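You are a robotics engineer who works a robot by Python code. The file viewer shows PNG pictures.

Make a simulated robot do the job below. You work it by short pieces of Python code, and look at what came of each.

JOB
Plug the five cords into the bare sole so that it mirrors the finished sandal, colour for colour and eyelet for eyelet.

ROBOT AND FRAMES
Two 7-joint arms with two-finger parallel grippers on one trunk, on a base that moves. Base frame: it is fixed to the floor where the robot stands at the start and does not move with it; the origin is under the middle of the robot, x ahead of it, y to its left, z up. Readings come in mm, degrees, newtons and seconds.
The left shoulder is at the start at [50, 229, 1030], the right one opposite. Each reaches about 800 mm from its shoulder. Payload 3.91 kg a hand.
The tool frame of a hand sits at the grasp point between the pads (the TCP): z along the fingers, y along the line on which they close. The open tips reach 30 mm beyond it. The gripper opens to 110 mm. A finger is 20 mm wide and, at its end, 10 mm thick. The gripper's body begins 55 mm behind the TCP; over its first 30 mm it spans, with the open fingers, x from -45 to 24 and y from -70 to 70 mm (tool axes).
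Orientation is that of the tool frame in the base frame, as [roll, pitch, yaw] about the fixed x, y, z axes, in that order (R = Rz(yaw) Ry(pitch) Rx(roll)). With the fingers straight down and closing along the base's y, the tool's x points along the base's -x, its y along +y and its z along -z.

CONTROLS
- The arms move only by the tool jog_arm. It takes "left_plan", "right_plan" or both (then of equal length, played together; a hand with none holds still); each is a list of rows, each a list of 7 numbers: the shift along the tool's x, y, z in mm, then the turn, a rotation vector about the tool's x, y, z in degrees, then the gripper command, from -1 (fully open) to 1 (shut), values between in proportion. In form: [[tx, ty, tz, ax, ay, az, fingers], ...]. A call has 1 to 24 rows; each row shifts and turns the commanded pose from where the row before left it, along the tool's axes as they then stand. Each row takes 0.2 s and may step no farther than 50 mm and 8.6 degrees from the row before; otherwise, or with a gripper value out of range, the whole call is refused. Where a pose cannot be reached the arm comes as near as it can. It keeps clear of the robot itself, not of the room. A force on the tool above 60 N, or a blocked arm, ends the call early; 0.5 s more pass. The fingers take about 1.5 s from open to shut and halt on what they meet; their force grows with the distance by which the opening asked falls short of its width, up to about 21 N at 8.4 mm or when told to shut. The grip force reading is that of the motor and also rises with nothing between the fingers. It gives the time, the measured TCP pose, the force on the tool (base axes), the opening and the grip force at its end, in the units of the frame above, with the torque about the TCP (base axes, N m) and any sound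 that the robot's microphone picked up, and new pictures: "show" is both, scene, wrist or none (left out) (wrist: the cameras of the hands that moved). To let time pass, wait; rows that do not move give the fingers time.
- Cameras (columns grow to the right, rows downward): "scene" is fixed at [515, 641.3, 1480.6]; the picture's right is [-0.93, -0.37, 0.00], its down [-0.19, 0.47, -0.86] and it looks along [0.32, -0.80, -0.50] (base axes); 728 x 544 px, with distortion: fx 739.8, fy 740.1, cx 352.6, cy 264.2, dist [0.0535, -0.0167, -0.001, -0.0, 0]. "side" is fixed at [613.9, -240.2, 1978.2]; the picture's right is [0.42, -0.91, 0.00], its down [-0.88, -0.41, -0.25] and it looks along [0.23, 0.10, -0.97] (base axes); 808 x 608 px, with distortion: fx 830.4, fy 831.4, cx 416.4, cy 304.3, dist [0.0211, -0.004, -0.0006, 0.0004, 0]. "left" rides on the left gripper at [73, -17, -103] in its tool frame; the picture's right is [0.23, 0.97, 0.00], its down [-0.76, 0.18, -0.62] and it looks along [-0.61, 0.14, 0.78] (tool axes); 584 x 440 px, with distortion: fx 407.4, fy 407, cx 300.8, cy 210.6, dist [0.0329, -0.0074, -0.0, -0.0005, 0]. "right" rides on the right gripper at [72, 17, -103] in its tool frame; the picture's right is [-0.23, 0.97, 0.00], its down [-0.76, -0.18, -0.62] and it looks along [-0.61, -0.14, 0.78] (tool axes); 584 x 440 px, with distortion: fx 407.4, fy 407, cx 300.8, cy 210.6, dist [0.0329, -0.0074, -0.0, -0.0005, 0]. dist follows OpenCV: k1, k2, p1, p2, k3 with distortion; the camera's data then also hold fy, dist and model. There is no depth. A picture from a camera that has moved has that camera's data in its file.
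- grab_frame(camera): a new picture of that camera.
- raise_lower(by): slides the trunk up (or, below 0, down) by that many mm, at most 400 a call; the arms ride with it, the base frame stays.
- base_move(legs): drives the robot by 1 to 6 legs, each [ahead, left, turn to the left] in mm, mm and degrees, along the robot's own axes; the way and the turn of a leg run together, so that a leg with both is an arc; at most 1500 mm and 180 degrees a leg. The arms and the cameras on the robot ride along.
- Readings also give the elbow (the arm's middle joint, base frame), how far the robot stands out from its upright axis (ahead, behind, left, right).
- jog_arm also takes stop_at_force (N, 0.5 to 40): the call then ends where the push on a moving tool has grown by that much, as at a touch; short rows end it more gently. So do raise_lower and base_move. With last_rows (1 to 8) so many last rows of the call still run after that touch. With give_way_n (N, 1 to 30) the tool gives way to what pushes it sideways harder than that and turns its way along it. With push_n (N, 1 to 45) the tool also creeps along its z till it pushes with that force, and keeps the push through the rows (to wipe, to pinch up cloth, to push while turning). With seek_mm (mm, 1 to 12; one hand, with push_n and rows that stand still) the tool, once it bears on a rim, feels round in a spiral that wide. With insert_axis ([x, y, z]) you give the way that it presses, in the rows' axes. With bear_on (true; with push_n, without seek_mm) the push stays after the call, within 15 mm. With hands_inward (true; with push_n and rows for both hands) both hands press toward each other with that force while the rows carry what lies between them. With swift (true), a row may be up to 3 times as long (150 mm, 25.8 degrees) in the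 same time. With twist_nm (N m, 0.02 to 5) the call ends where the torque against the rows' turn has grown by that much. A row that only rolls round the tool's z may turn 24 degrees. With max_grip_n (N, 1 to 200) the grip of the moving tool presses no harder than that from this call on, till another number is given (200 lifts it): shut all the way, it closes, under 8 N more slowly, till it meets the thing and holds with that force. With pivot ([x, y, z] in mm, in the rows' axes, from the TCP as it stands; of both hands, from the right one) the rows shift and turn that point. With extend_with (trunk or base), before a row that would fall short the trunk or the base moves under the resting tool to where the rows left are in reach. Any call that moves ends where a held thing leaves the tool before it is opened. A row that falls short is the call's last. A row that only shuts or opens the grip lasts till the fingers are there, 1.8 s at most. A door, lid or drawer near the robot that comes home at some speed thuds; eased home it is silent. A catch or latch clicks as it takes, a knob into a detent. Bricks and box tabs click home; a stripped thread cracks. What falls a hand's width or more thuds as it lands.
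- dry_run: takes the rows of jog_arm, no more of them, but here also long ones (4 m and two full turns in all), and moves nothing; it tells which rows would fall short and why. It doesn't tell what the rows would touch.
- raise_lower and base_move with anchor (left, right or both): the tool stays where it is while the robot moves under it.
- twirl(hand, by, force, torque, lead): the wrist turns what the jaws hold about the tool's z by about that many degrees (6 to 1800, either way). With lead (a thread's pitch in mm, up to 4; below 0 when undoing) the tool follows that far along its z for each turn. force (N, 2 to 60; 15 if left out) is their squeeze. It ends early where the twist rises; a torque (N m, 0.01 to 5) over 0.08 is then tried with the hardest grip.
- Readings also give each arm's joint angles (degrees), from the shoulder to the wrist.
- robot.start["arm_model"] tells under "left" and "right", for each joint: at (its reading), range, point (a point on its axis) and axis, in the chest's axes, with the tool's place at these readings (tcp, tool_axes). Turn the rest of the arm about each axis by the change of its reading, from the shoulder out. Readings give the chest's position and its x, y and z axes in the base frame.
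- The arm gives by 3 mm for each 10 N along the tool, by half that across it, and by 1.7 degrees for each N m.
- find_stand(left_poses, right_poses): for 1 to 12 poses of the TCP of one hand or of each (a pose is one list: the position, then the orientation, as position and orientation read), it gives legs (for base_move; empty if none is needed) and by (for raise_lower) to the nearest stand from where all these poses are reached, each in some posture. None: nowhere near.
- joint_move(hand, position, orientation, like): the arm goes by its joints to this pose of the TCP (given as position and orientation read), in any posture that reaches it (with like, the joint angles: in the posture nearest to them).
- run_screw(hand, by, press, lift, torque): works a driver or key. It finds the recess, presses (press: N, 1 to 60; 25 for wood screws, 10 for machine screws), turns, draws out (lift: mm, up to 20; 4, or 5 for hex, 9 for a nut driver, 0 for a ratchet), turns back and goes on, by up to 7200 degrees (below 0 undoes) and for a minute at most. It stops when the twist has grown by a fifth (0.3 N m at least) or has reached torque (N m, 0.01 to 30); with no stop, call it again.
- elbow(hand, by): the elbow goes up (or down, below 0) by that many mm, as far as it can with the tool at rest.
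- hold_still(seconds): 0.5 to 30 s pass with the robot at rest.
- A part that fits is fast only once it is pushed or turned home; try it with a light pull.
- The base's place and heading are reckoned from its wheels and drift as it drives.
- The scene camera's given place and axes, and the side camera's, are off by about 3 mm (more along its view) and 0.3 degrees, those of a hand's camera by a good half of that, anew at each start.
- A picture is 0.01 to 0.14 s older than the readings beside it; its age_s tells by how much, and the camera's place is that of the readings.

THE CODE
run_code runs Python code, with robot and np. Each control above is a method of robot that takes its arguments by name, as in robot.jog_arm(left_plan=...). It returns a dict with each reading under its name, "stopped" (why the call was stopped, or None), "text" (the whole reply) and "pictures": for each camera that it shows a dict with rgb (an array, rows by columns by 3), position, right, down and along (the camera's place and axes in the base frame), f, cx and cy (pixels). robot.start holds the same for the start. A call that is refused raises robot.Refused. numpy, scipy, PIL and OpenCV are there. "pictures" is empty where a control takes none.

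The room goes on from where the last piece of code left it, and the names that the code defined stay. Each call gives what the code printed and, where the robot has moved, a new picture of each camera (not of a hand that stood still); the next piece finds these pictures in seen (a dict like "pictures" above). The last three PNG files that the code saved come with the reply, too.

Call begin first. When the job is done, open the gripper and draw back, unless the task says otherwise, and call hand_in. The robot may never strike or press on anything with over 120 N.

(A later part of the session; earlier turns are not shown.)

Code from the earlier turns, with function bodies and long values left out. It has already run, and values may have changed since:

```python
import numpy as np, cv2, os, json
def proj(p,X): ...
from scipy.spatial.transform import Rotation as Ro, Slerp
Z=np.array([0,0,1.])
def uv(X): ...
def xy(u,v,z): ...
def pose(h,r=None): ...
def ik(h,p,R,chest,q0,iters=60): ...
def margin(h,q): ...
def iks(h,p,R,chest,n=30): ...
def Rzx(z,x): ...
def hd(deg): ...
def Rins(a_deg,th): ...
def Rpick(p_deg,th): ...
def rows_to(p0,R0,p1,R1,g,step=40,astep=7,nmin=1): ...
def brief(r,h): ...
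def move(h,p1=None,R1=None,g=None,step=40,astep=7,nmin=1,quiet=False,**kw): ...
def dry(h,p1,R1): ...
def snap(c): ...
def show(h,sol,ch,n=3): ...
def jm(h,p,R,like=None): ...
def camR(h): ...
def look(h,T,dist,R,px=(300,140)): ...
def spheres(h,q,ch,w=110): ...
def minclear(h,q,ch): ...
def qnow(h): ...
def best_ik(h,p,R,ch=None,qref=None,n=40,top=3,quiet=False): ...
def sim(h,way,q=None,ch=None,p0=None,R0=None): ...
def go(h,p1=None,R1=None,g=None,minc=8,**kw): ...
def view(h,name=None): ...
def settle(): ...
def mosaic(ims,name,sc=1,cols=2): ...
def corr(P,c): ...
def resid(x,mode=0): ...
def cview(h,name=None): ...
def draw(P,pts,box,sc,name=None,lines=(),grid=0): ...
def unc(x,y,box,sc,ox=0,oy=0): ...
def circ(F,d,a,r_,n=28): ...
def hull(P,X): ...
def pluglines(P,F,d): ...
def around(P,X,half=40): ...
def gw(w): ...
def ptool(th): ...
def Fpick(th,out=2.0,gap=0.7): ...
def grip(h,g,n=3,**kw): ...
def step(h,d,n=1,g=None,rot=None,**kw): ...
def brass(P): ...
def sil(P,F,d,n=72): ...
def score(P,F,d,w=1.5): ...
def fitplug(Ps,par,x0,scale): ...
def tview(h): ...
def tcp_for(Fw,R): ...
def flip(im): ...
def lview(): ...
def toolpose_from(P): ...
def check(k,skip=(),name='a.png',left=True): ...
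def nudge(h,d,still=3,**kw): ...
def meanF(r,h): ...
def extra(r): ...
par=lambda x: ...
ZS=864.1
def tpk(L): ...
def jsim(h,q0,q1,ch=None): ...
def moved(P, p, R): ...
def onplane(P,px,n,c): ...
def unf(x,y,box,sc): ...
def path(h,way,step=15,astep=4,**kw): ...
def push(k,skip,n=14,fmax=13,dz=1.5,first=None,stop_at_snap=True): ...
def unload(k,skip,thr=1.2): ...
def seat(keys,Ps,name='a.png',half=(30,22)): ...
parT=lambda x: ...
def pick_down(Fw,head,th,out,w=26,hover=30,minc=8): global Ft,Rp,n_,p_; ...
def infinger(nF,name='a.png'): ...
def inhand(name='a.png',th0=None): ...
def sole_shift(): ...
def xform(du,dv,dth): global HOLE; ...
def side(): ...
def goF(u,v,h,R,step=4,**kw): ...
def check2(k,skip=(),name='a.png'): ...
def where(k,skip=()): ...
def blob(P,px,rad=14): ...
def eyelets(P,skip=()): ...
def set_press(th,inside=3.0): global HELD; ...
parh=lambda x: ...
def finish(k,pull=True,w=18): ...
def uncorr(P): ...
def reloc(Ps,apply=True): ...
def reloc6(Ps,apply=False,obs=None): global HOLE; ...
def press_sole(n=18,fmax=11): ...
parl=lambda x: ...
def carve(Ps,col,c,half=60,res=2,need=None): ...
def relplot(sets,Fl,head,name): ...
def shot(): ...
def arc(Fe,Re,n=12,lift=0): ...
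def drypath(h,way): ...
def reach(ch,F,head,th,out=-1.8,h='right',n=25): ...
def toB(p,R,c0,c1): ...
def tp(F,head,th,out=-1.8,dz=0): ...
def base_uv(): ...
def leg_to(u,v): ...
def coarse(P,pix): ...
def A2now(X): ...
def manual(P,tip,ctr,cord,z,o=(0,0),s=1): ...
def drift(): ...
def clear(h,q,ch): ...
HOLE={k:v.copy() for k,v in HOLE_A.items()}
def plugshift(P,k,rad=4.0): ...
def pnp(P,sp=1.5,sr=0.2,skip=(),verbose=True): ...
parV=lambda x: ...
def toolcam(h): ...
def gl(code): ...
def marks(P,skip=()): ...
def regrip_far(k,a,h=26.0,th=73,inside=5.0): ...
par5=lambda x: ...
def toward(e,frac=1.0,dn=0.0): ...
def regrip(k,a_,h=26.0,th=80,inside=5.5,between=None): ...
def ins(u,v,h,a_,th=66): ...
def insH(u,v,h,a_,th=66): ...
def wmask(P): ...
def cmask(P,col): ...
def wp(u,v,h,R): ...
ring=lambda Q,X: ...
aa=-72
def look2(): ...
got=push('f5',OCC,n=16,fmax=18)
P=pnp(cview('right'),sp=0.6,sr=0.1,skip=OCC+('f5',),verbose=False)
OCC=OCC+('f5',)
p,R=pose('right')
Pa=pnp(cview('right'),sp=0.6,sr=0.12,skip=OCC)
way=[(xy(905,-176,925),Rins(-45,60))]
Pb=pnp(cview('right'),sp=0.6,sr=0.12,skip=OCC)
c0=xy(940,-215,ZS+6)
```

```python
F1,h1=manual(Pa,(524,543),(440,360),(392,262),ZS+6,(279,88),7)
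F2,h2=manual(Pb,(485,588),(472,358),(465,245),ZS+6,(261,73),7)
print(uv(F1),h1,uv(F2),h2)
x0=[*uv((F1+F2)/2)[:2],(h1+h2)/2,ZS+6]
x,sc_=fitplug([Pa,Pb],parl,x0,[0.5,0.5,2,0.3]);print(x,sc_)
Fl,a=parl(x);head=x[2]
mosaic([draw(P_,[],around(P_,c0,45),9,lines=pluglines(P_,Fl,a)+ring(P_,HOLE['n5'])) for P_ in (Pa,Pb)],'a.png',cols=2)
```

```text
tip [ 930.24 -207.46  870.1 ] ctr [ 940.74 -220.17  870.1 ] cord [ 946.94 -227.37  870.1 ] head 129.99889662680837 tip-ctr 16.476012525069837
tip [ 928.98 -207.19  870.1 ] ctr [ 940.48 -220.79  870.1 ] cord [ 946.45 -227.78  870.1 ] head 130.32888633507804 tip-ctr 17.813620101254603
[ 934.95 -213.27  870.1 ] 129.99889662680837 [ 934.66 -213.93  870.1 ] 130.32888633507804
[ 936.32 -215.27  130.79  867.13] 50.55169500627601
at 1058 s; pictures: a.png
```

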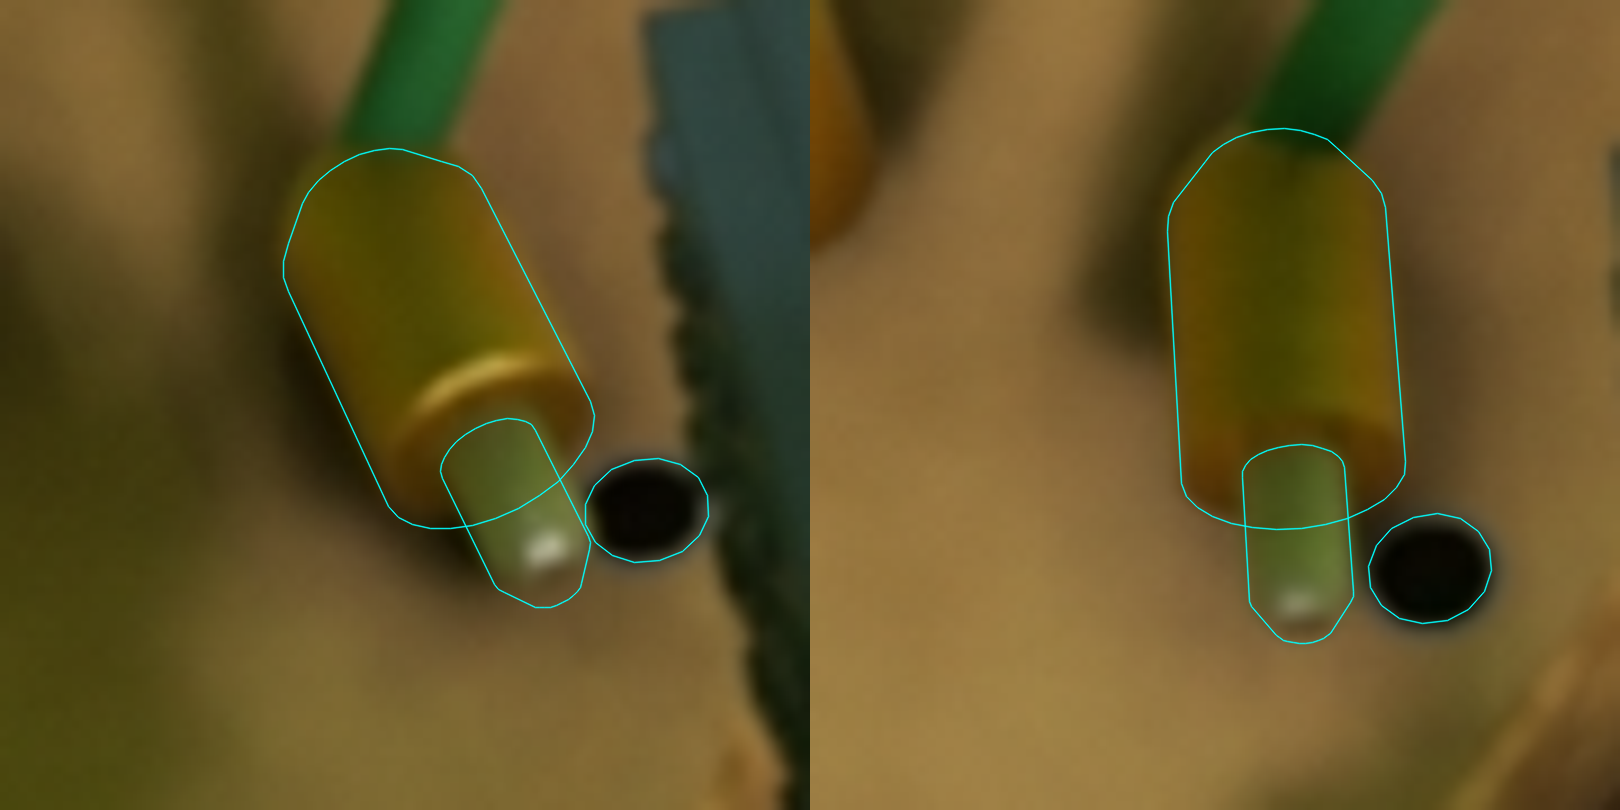

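```python
x,sc_=fitplug([Pa,Pb],lambda y:parl([y[0],y[1],y[2],ZS+6]),[934.8,-213.6,130.2],[0.4,0.4,1.5]);print(x,sc_)
head=130.5;a=hd(head);Fl=xy(x[0],x[1],ZS+6)-1.0*a;print(uv(Fl))
RL=Rpick(-80,42)
wayL=[(xy(800,140,1090),Rpick(-65,55)),(xy(880,-20,930),RL)]
print(sim('left',wayL))
pT,RT=tp(Fl,head,84,out=-1)
print(uv(pT))
way=[(xy(895,-170,950),Rins(-48,35)),(pT+a*28+[0,0,45],RT),(pT+a*28+[0,0,5],RT),(pT,RT)]
for i in range(len(way)): print(sim('right',way[:i+1]))
```

```text
[ 934.88 -213.77  132.16] 46.69311254185494
[ 935.53 -214.54  870.1 ]
(array([ 82.48,  17.97, -94.62,  81.23, 104.98, -37.25, -28.58]), np.float64(0.02854027800588745), np.float64(23.344325907239522), (101, 'table', 'cam'))
[ 943.38 -223.72  895.68]
(array([ 106.6 ,   35.82, -118.41,  101.56,   67.21,  -83.9 ,  -62.66]), np.float64(0.005838440274791184), np.float64(20.052342142145136), (100, 'arch', 'body'))
(array([  97.59,   39.34, -106.08,   68.43,  105.58,  -83.08, -102.74]), np.float64(0.01990141531857856), np.float64(20.052342142145136), (48, 'arch', 'body'))
(array([  93.63,   38.76, -107.03,   67.53,  104.39,  -78.85, -103.33]), np.float64(0.01990141531857856), np.float64(20.052342142145136), (21, 'arch', 'body'))
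(array([  92.1 ,   36.8 , -106.64,   59.15,  105.27,  -79.69, -109.58]), np.float64(0.03310789766145094), np.float64(20.052342142145136), (3, 'arch', 'body'))
at 1058 s; pictures: none, as the robot has not moved
```

```python
print(drypath('left',wayL))
path('left',wayL,step=25,astep=5)
PLft=pnp(cview('left'),sp=0.8,sr=0.15,skip=OCC)
Sd=side()
c1=xy(950,-225,ZS+45)
zl=[(proj(PLft,xy(930,-235,z_)),proj(PLft,xy(985,-235,z_))) for z_ in (930,940,950)]
mosaic([flip(draw(PLft,[],around(PLft,c1,85),5,lines=zl+pluglines(PLft,Fl,a)+pluglines(PLft,HOLE['f5'],-Z)+ring(PLft,HOLE['n5']))),draw(Sd,[],around(Sd,c1,60),7,lines=pluglines(Sd,Fl,a))],'a.png',cols=2)
print(around(PLft,c1,85),around(Sd,c1,60))
```

```text
every row is in reach
left uvz [879.19 -19.96 926.6 ] rpy [179.8, 48.2, 106.1] F [0.1, -0.1, 0.4] w 110.2 gf 0.0 q [82.6, 17.8, -95.0, 81.4, 105.0, -36.8, -28.6] elb [ 705.44  378.98 1097.9 ] stop None
pnp ['N4', 'F5'] corr [-0.14  0.29  0.11 -0.08 -0.02 -0.01] res [0.29 0.26]
(219, 114, 389, 284) (385, 173, 505, 293)
at 1061 s; pictures: scene, left, side, a.png
```

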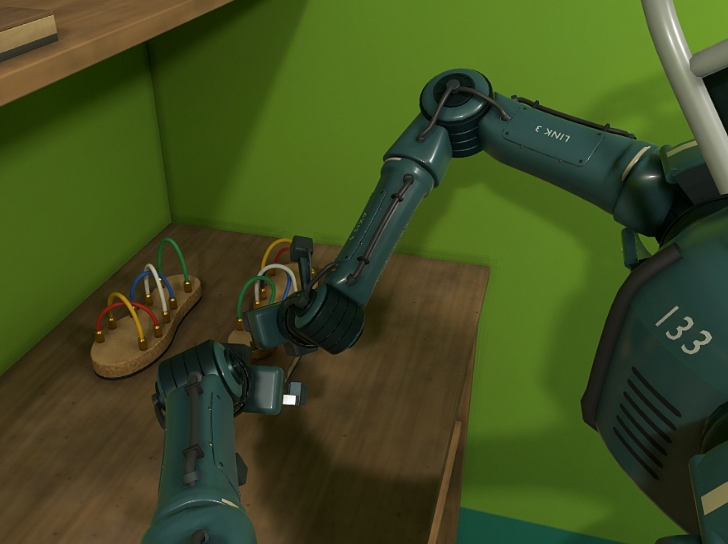

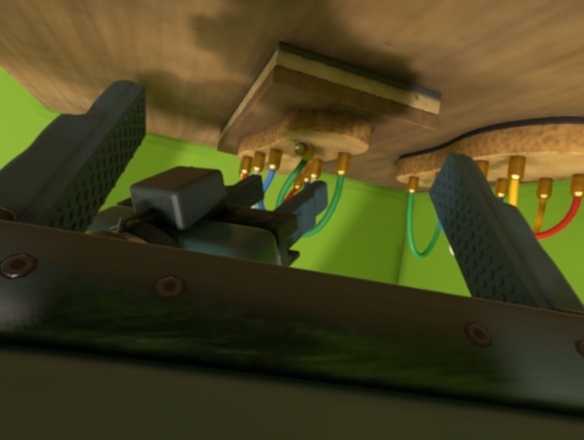

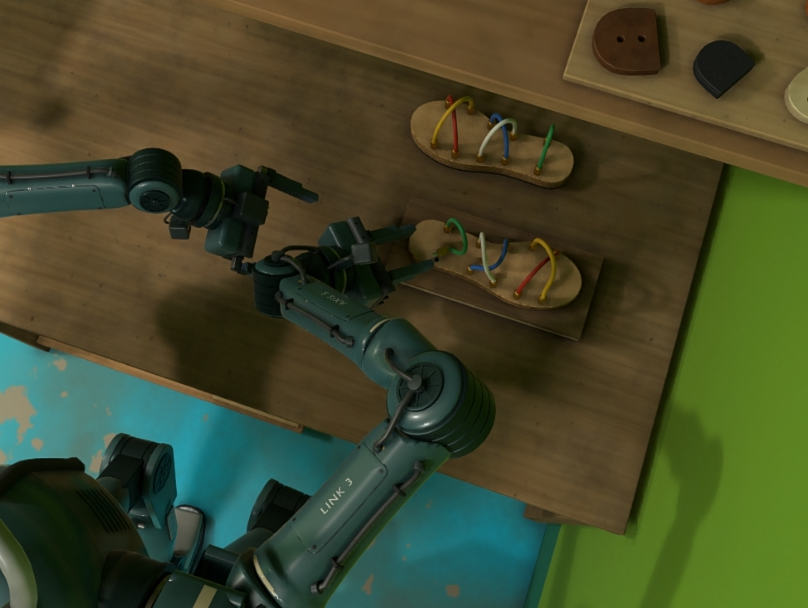

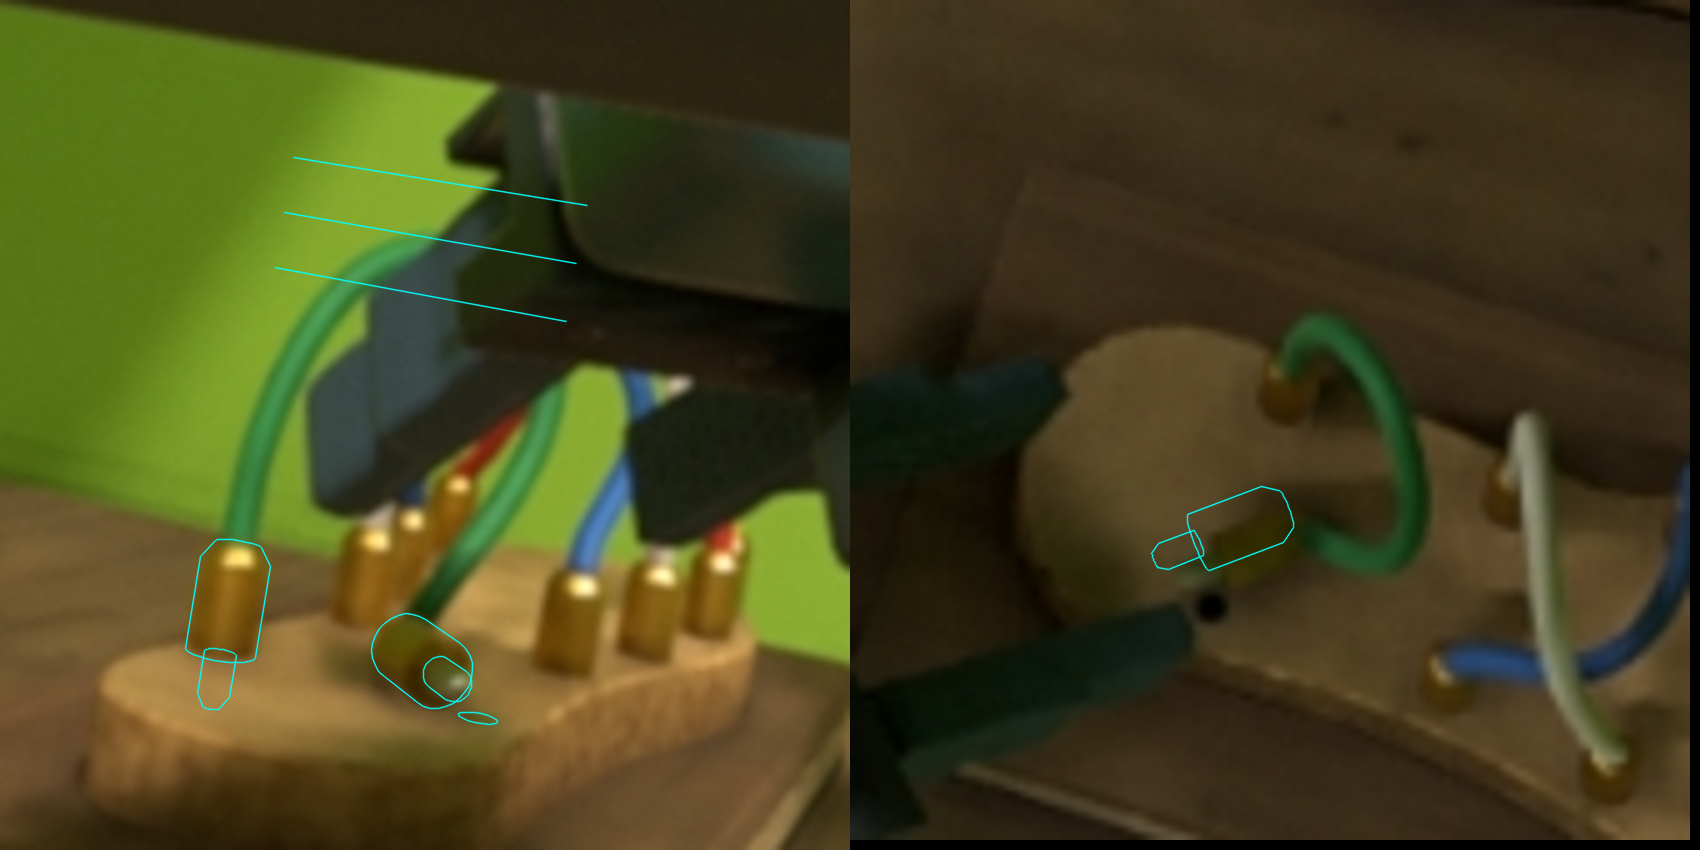

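```python
p_,n_=ptool(84);Ft=Fpick(84,-1.0)
way=[(xy(900,-178,945),Rins(-48,35)),(pT+a*26+[0,0,40],RT)]
print(drypath('right',way))
path('right',way,step=8,astep=4)
grip('right',gw(21),4)
go('right',pT+a*24+[0,0,16],RT,step=5,quiet=True)
ims=[];e=shot()
Q=lview();ims.append(flip(draw(Q,[],around(Q,Fl+[0,0,35],70),4.5,lines=pluglines(Q,Fl,a))))
mosaic(ims,'a.png',cols=2);print(qnow('right'))
```

```text
every row is in reach
right uvz [ 926.31 -204.48  937.9 ] rpy [179.9, 5.8, -42.8] F [-0.7, -0.2, 1.1] w 44.4 gf 0.1 q [95.7, 39.6, -103.6, 68.2, 103.6, -83.8, -103.0] elb [ 668.7 -342.7 1166.6] stop None
right uvz [ 926.22 -204.36  937.8 ] rpy [179.9, 5.8, -43.3] F [0.8, -0.3, 0.1] w 21.0 gf 0.0 q [95.7, 39.7, -103.6, 68.3, 103.6, -83.8, -102.4] elb [ 668.7 -342.7 1166.6] stop None
F: axial -12.3 lateral 1.9 n 42.3 want 12.1 0 25.6 1 [-0.79 -0.72  0.2 ]
[  91.4   38.7 -103.3   66.1  102.   -80.6 -104.2]
at 1068 s; pictures: scene, right, side, a.png
```

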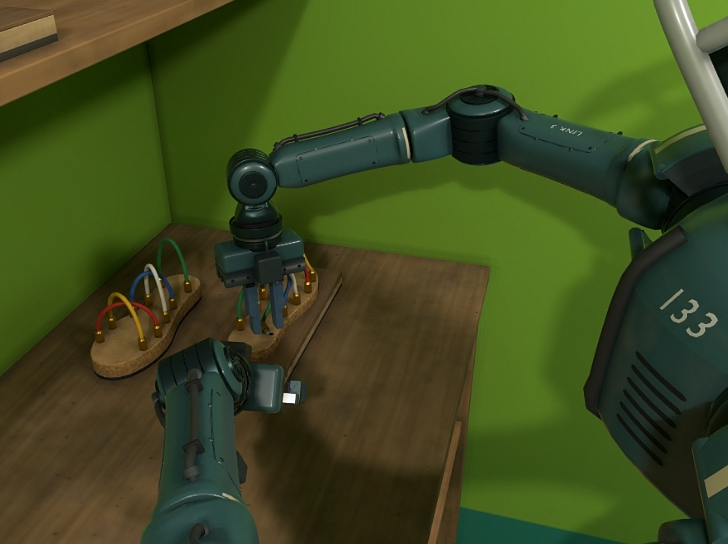

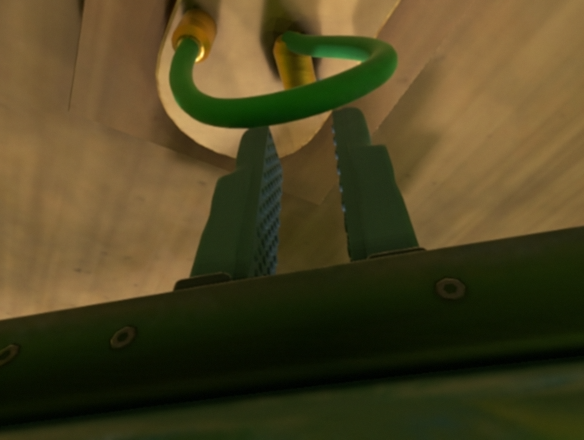

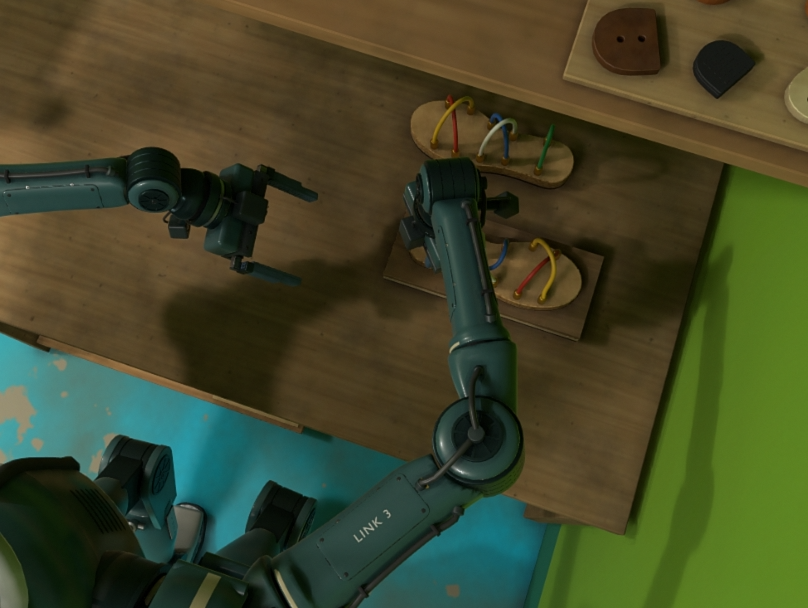

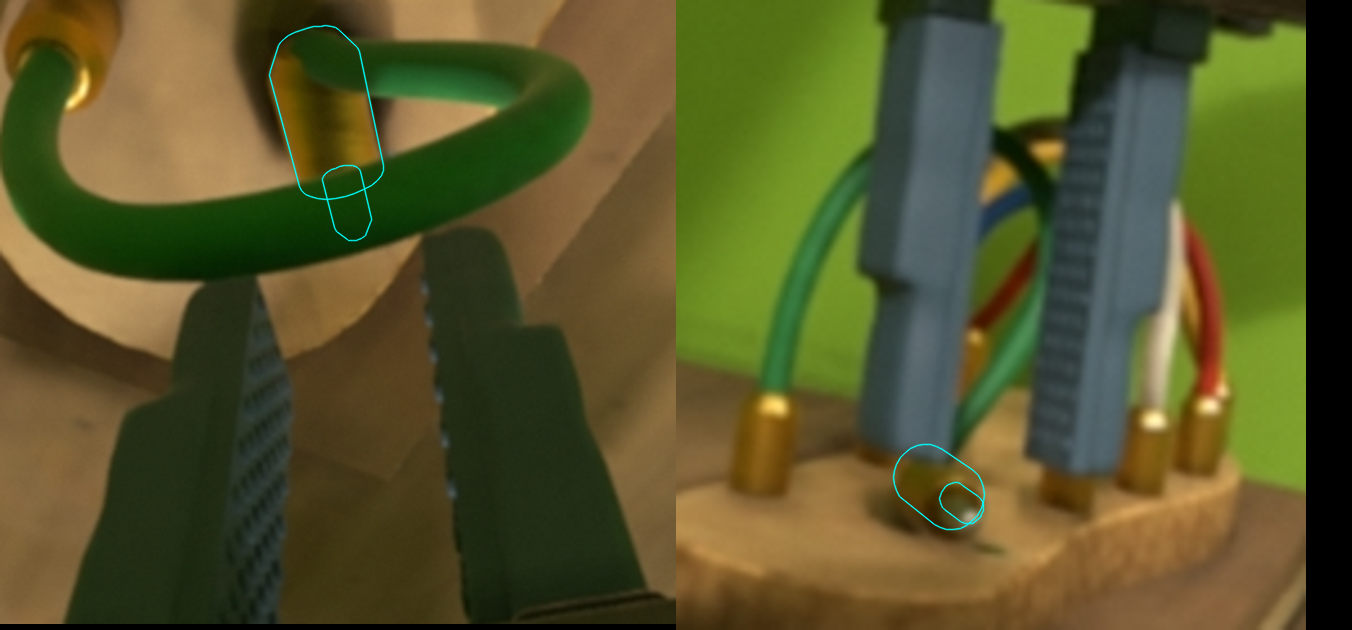

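```python
ims=[]
R=pose('right')[1]
r=nudge('right',toward(e,0.15,4.0)+R@np.array([0,1.2,0]));e=shot()
r=nudge('right',toward(e,0.5,2.5));e=shot()
Q=lview();ims.append(flip(draw(Q,[],around(Q,Fl+[0,0,35],70),4.5,lines=pluglines(Q,Fl,a))))
mosaic(ims,'a.png',cols=2);print(qnow('right'))
```

```text
F: axial -9.1 lateral -1.2 n 29.0 want 12.1 0 25.6 1 [-0.07 -1.5   1.  ]
F: axial 2.2 lateral -0.9 n 28.9 want 12.1 0 25.6 1 [ 0.37 -0.24 -0.1 ]
[  89.8   38.1 -102.3   62.3  101.5  -80.9 -107.2]
at 1070 s; pictures: scene, right, side, a.png
```

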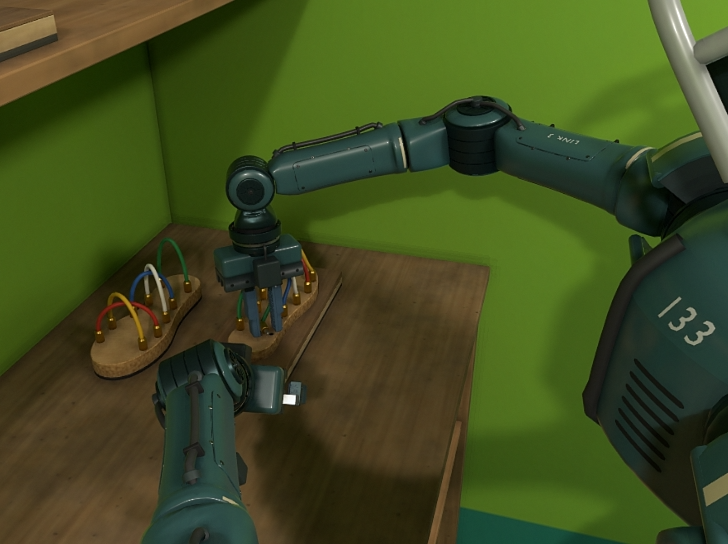

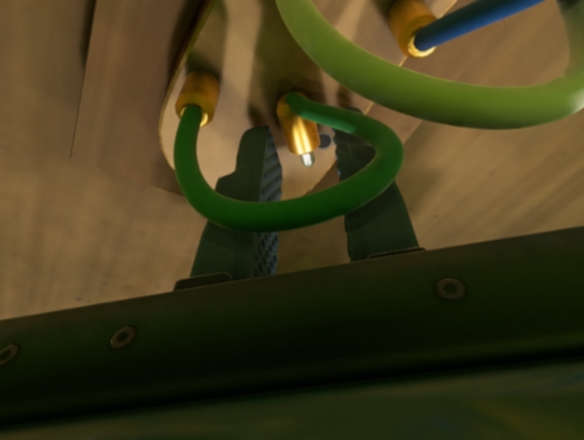

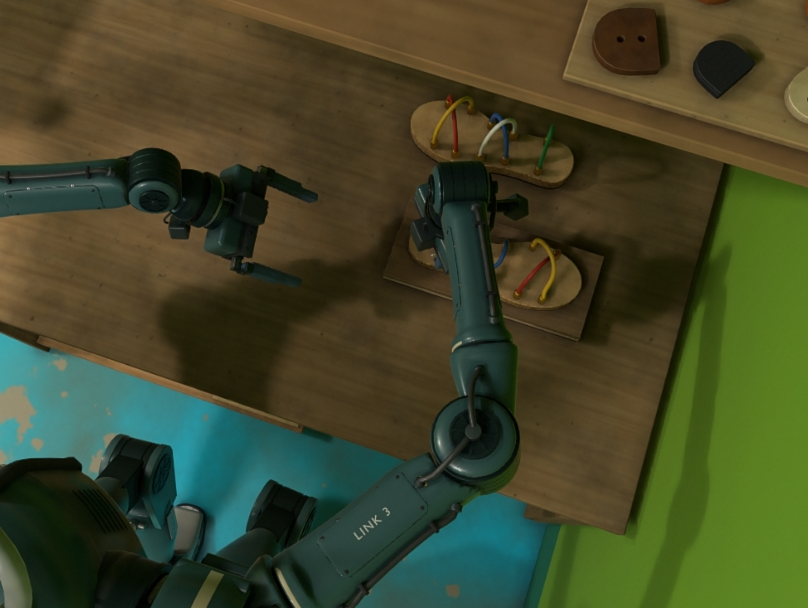

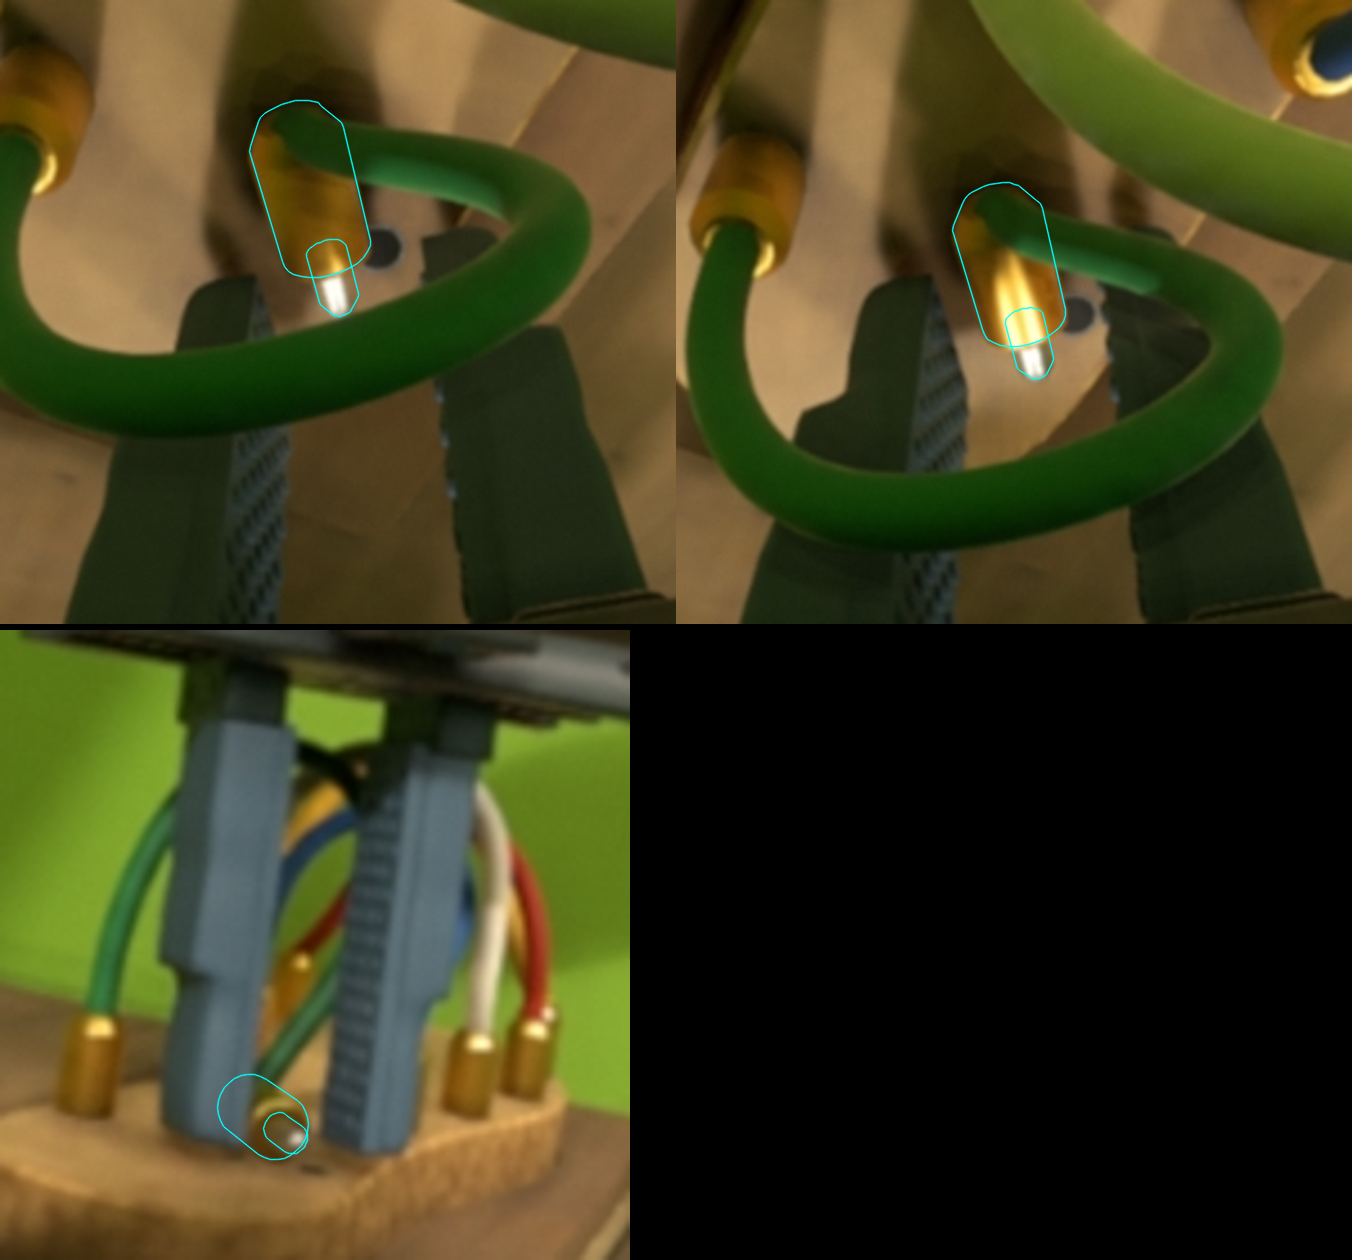

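```python
ims=[]
r=nudge('right',toward(e,0.55,2.2));e=shot()
r=nudge('right',toward(e,0.9,1.8));e=shot()
Q=lview();ims.append(flip(draw(Q,[],around(Q,Fl+[0,0,35],70),4.5,lines=pluglines(Q,Fl,a))))
mosaic(ims,'a.png',cols=2);print(qnow('right'))
```

```text
F: axial 7.3 lateral -0.4 n 27.5 want 12.1 0 25.6 1 [0.13 0.29 0.9 ]
F: axial 11.4 lateral 1.2 n 27.1 want 12.1 0 25.6 1 [-0.24 -0.37  0.4 ]
[  89.3   36.9 -101.9   58.7  101.6  -81.3 -109.5]
at 1072 s; pictures: scene, right, side, a.png
```

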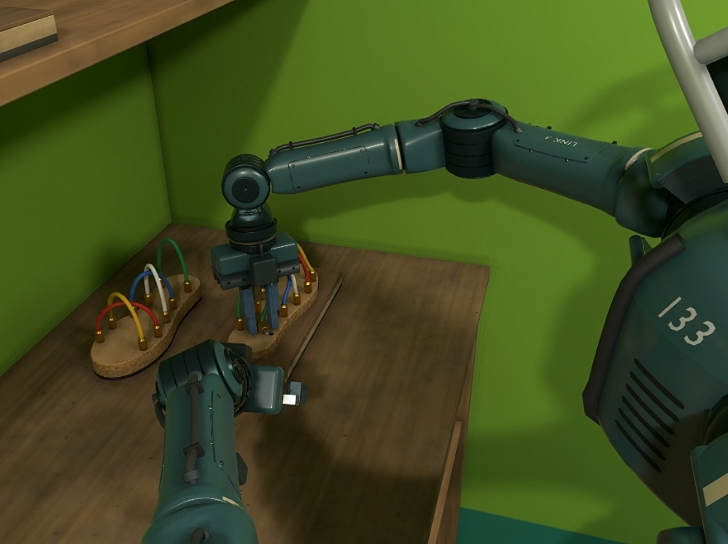

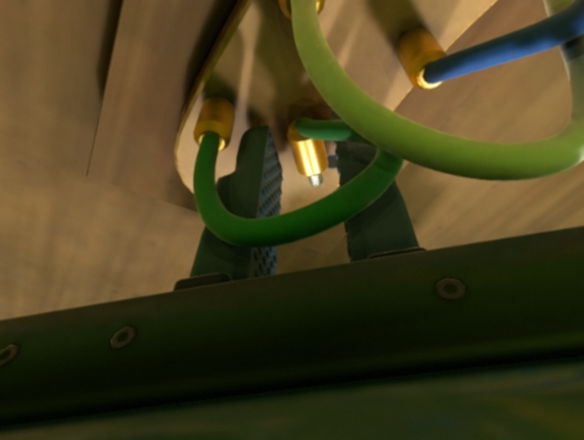

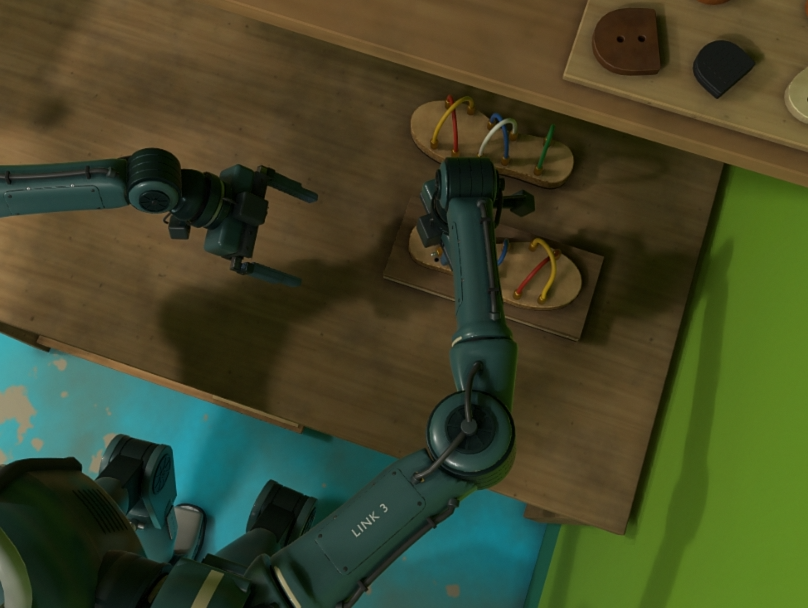

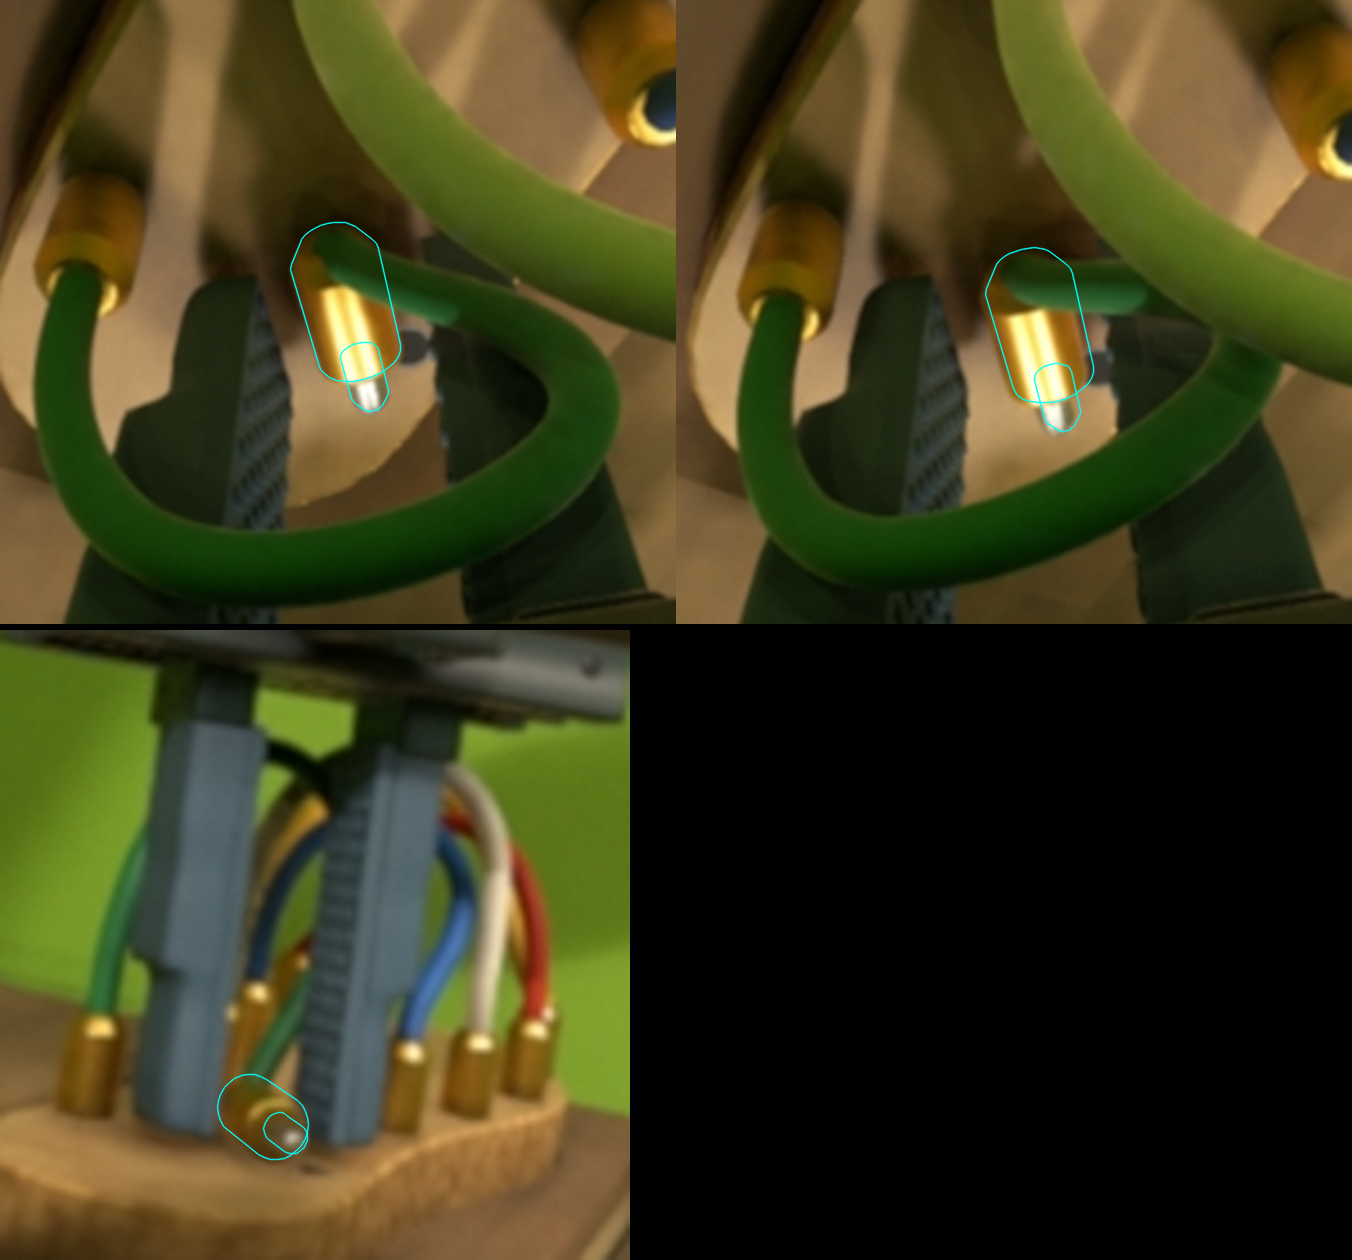

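```python
ims=[]
R=pose('right')[1]
r=nudge('right',R@np.array([0,0.7,0])+[0,0,-1.0]);F=meanF(r,'right');e=shot();print(uv(F))
for i in range(4):
    if F[2]>1.2: break
    r=nudge('right',[0,0,-0.7]);F=meanF(r,'right');e=shot();print(uv(F))
mosaic(ims[-1:],'a.png',cols=1)
```

```text
F: axial 12.5 lateral 0.7 n 25.5 want 12.1 0 25.6 0 [ 0.03  0.3  -0.6 ]
[0.22 0.19 0.18]
F: axial 12.4 lateral 0.7 n 25.0 want 12.1 0 25.6 0 [-0.2   0.02  1.1 ]
[-0.28 -0.28  0.79]
F: axial 11.9 lateral 0.5 n 25.7 want 12.1 0 25.6 1 [-0.09  0.11  1.7 ]
[-0.19 -0.2   2.37]
at 1075 s; pictures: scene, side, a.png
```

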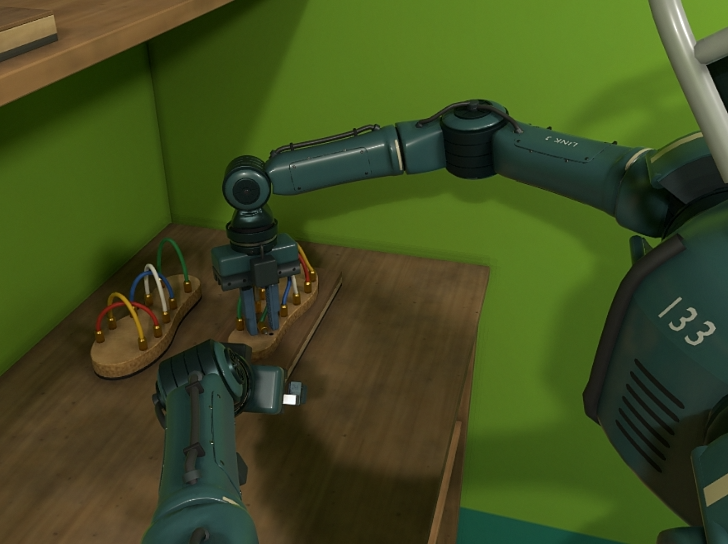

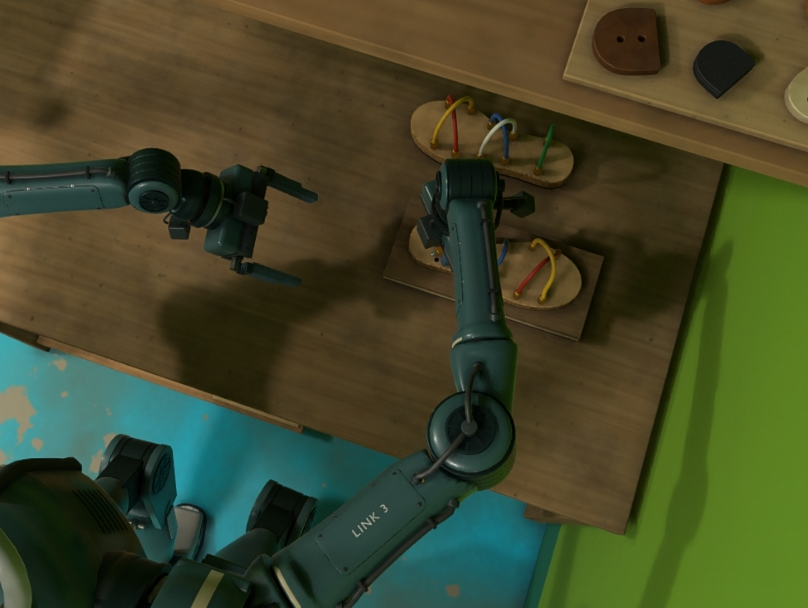

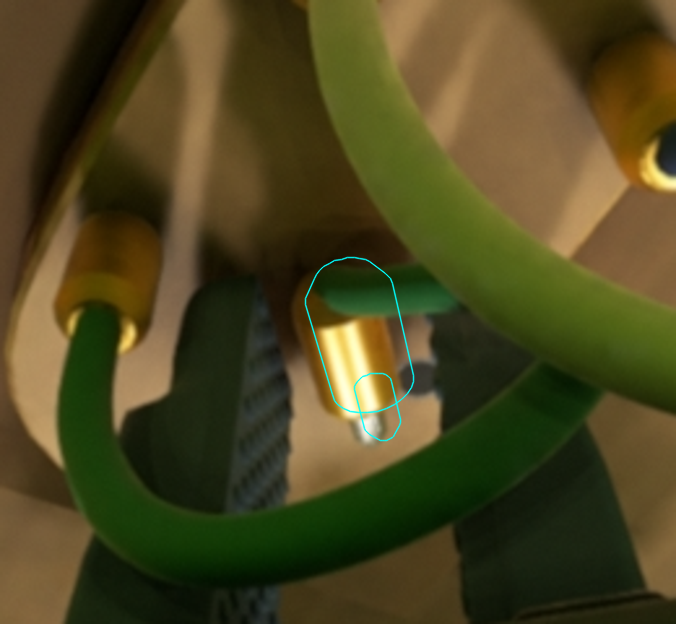

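```python
R=pose('right')[1]
r=nudge('right',[0,0,0.9]+R@np.array([0,-0.6,0]));print(uv(meanF(r,'right')))
ims=[];e=shot()
HELD={'F':12.8*p_+25.2*n_,'d':p_.copy()}
grip('right',gw(14),2)
r=grip('right',1.0,6)
out_=inhand()
```

```text
[ 0.08 -0.03  0.99]
F: axial 12.0 lateral 0.8 n 25.9 want 12.1 0 25.6 0 [0.31 0.07 0.2 ]
right uvz [ 943.26 -223.52  896.3 ] rpy [179.8, 6.0, -42.7] F [-1.2, 0.1, 0.0] w 14.3 gf 0.5 q [89.1, 37.0, -101.9, 58.8, 101.5, -81.1, -109.5] elb [ 674.66 -329.29 1137.3 ] stop None
right uvz [ 943.26 -223.52  896.3 ] rpy [179.8, 6.0, -42.7] F [0.6, 0.2, 0.2] w 10.8 gf 20.6 q [89.1, 37.0, -101.9, 58.8, 101.5, -81.1, -109.5] elb [ 674.66 -329.29 1137.3 ] stop None
pnp ['F5'] corr [ 0.28 -0.17  0.02  0.02  0.02  0.01] res [0.1]
pnp ['N4', 'F5'] corr [-0.03 -0.11 -0.01  0.02 -0.01 -0.01] res [0.09 0.14]
at 1078 s; pictures: scene, right, side, a.png
```

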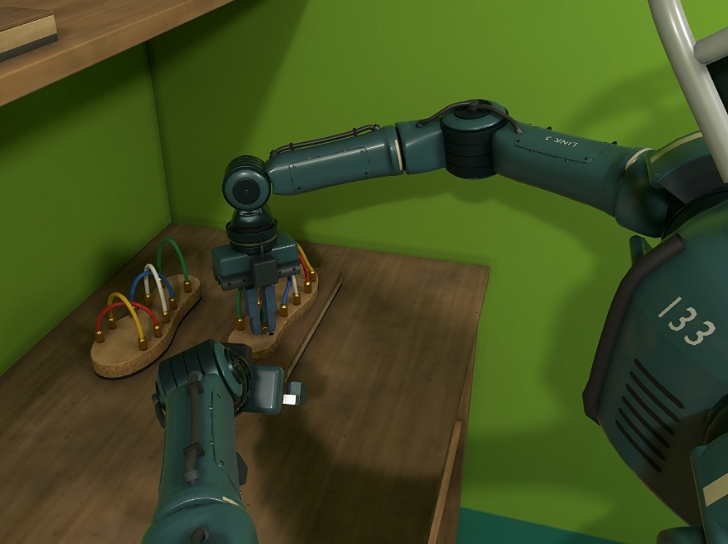

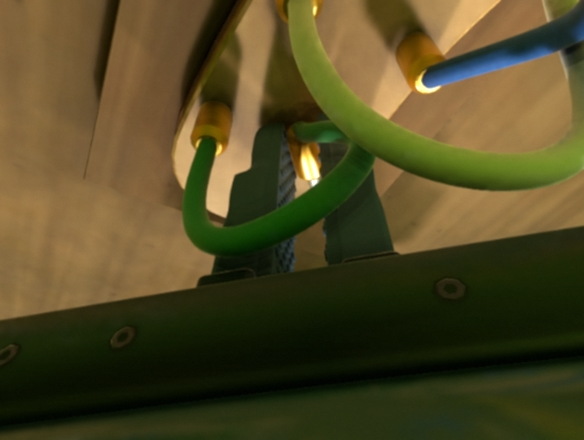

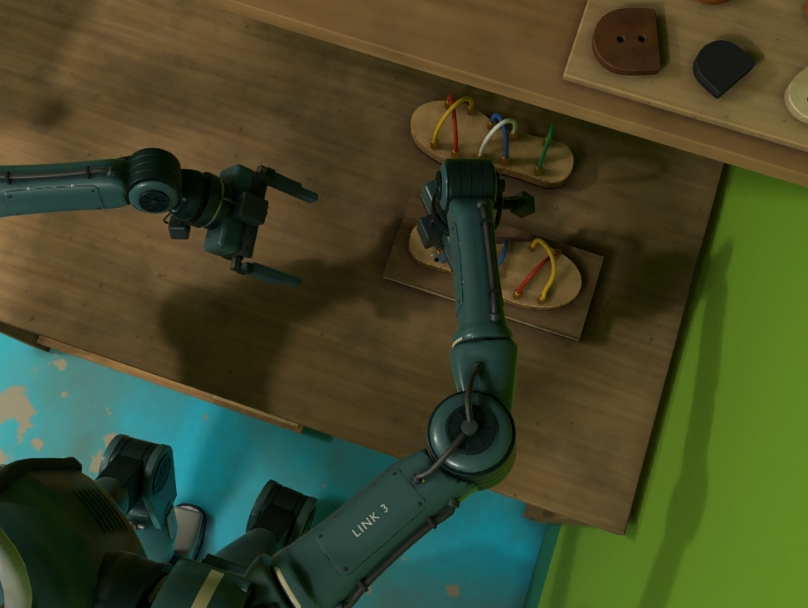

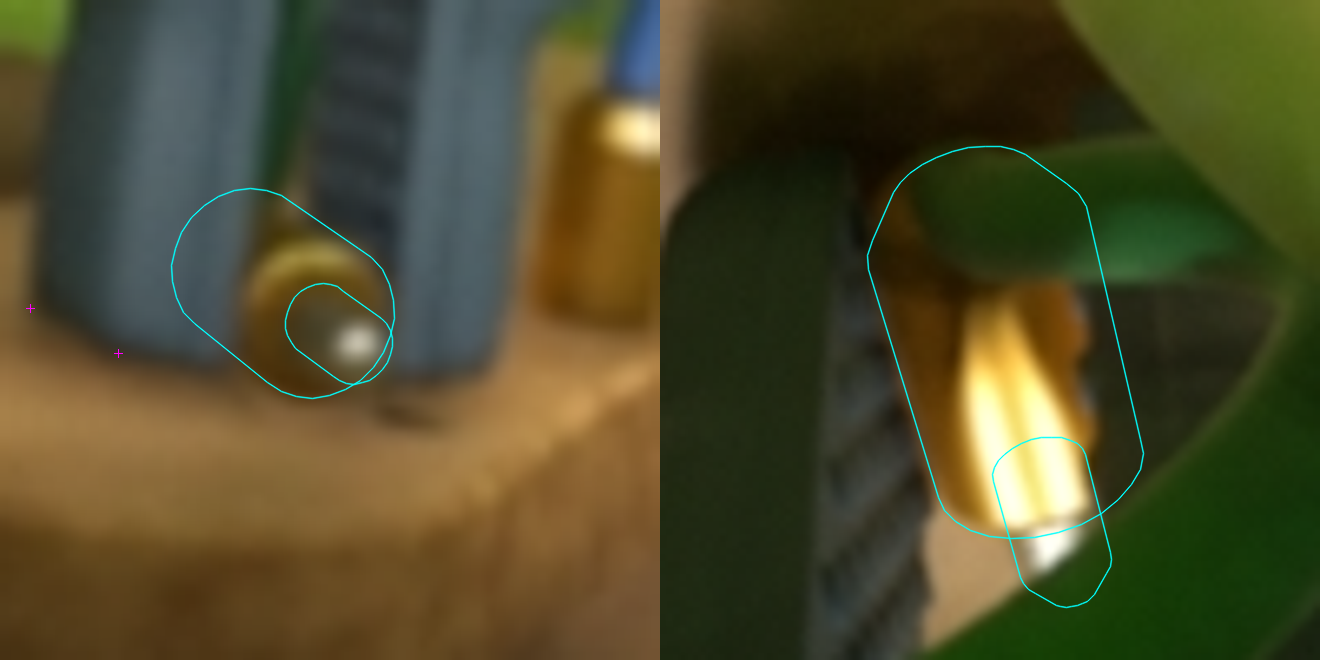

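```python
p,R=pose('right');F0=p+R@HELD['F'];print(uv(F0))
for a5 in (-15,-8,0):
    p0,R0=pose('right');F1=F0+[0,0,16]+a*5;way=[(tcp_for(F1,R0),R0)]
    Re=Rins(a5,84);Fe=HOLE['n5']+[0,0,22]
    sl=Slerp([0,1],Ro.from_matrix([R0,Re]))
    for t in np.linspace(0,1,13)[1:]:
        Rr=sl(t).as_matrix();way.append((tcp_for(F1+(Fe-F1)*t+[0,0,4*np.sin(np.pi*t)],Rr),Rr))
    print(a5,sim('right',way[:1]),sim('right',way[2:],),sim('right',[way[-1],(tcp_for(HOLE['n5']+[0,0,4],Re),Re)]))
    print(drypath('right',way+[(tcp_for(HOLE['n5']+[0,0,4],Re),Re)]))
```

```text
[ 934.83 -213.89  871.1 ]
-15 (array([  90.98,   37.91, -101.64,   61.13,  101.78,  -82.73, -108.01]), np.float64(0.0038324427930629167), np.float64(32.27012705719045), (16, 'arch', 'body')) (array([  84.23,   46.71, -129.51,  110.08,  -18.73,  -85.34,  -51.62]), np.float64(0.015057918470632982), np.float64(17.491185355344783), (10, 'arch', 'body')) (array([  81.68,   45.3 , -129.69,  107.41,  -19.96,  -85.49,  -49.81]), np.float64(0.017629512499753197), np.float64(17.313853303603395), (7, 'arch', 'body'))
every row is in reach
-8 (array([  90.98,   37.91, -101.64,   61.13,  101.78,  -82.73, -108.01]), np.float64(0.0038324427930629167), np.float64(32.27012705719045), (16, 'arch', 'body')) (array([  80.91,   53.1 , -125.38,  110.94,  -27.34,  -75.78,  -53.71]), np.float64(0.015371133544966987), np.float64(21.62060467563326), (9, 'arch', 'body')) (array([  78.32,   51.6 , -125.41,  108.26,  -28.91,  -76.16,  -51.79]), np.float64(0.014414808668741461), np.float64(21.58851459932228), (7, 'arch', 'body'))
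every row is in reach
0 (array([  90.98,   37.91, -101.64,   61.13,  101.78,  -82.73, -108.01]), np.float64(0.0038324427930629167), np.float64(32.27012705719045), (16, 'arch', 'body')) (array([  76.17,   59.6 , -119.25,  110.66,  -36.49,  -63.5 ,  -54.01]), np.float64(0.015762524507992703), np.float64(27.747689195647254), (9, 'arch', 'body')) (array([  73.57,   58.  , -119.18,  107.98,  -38.5 ,  -64.16,  -51.9 ]), np.float64(0.014649665273008233), np.float64(27.82156450503328), (6, 'arch', 'body'))
every row is in reach
at 1078 s; pictures: scene, side
```

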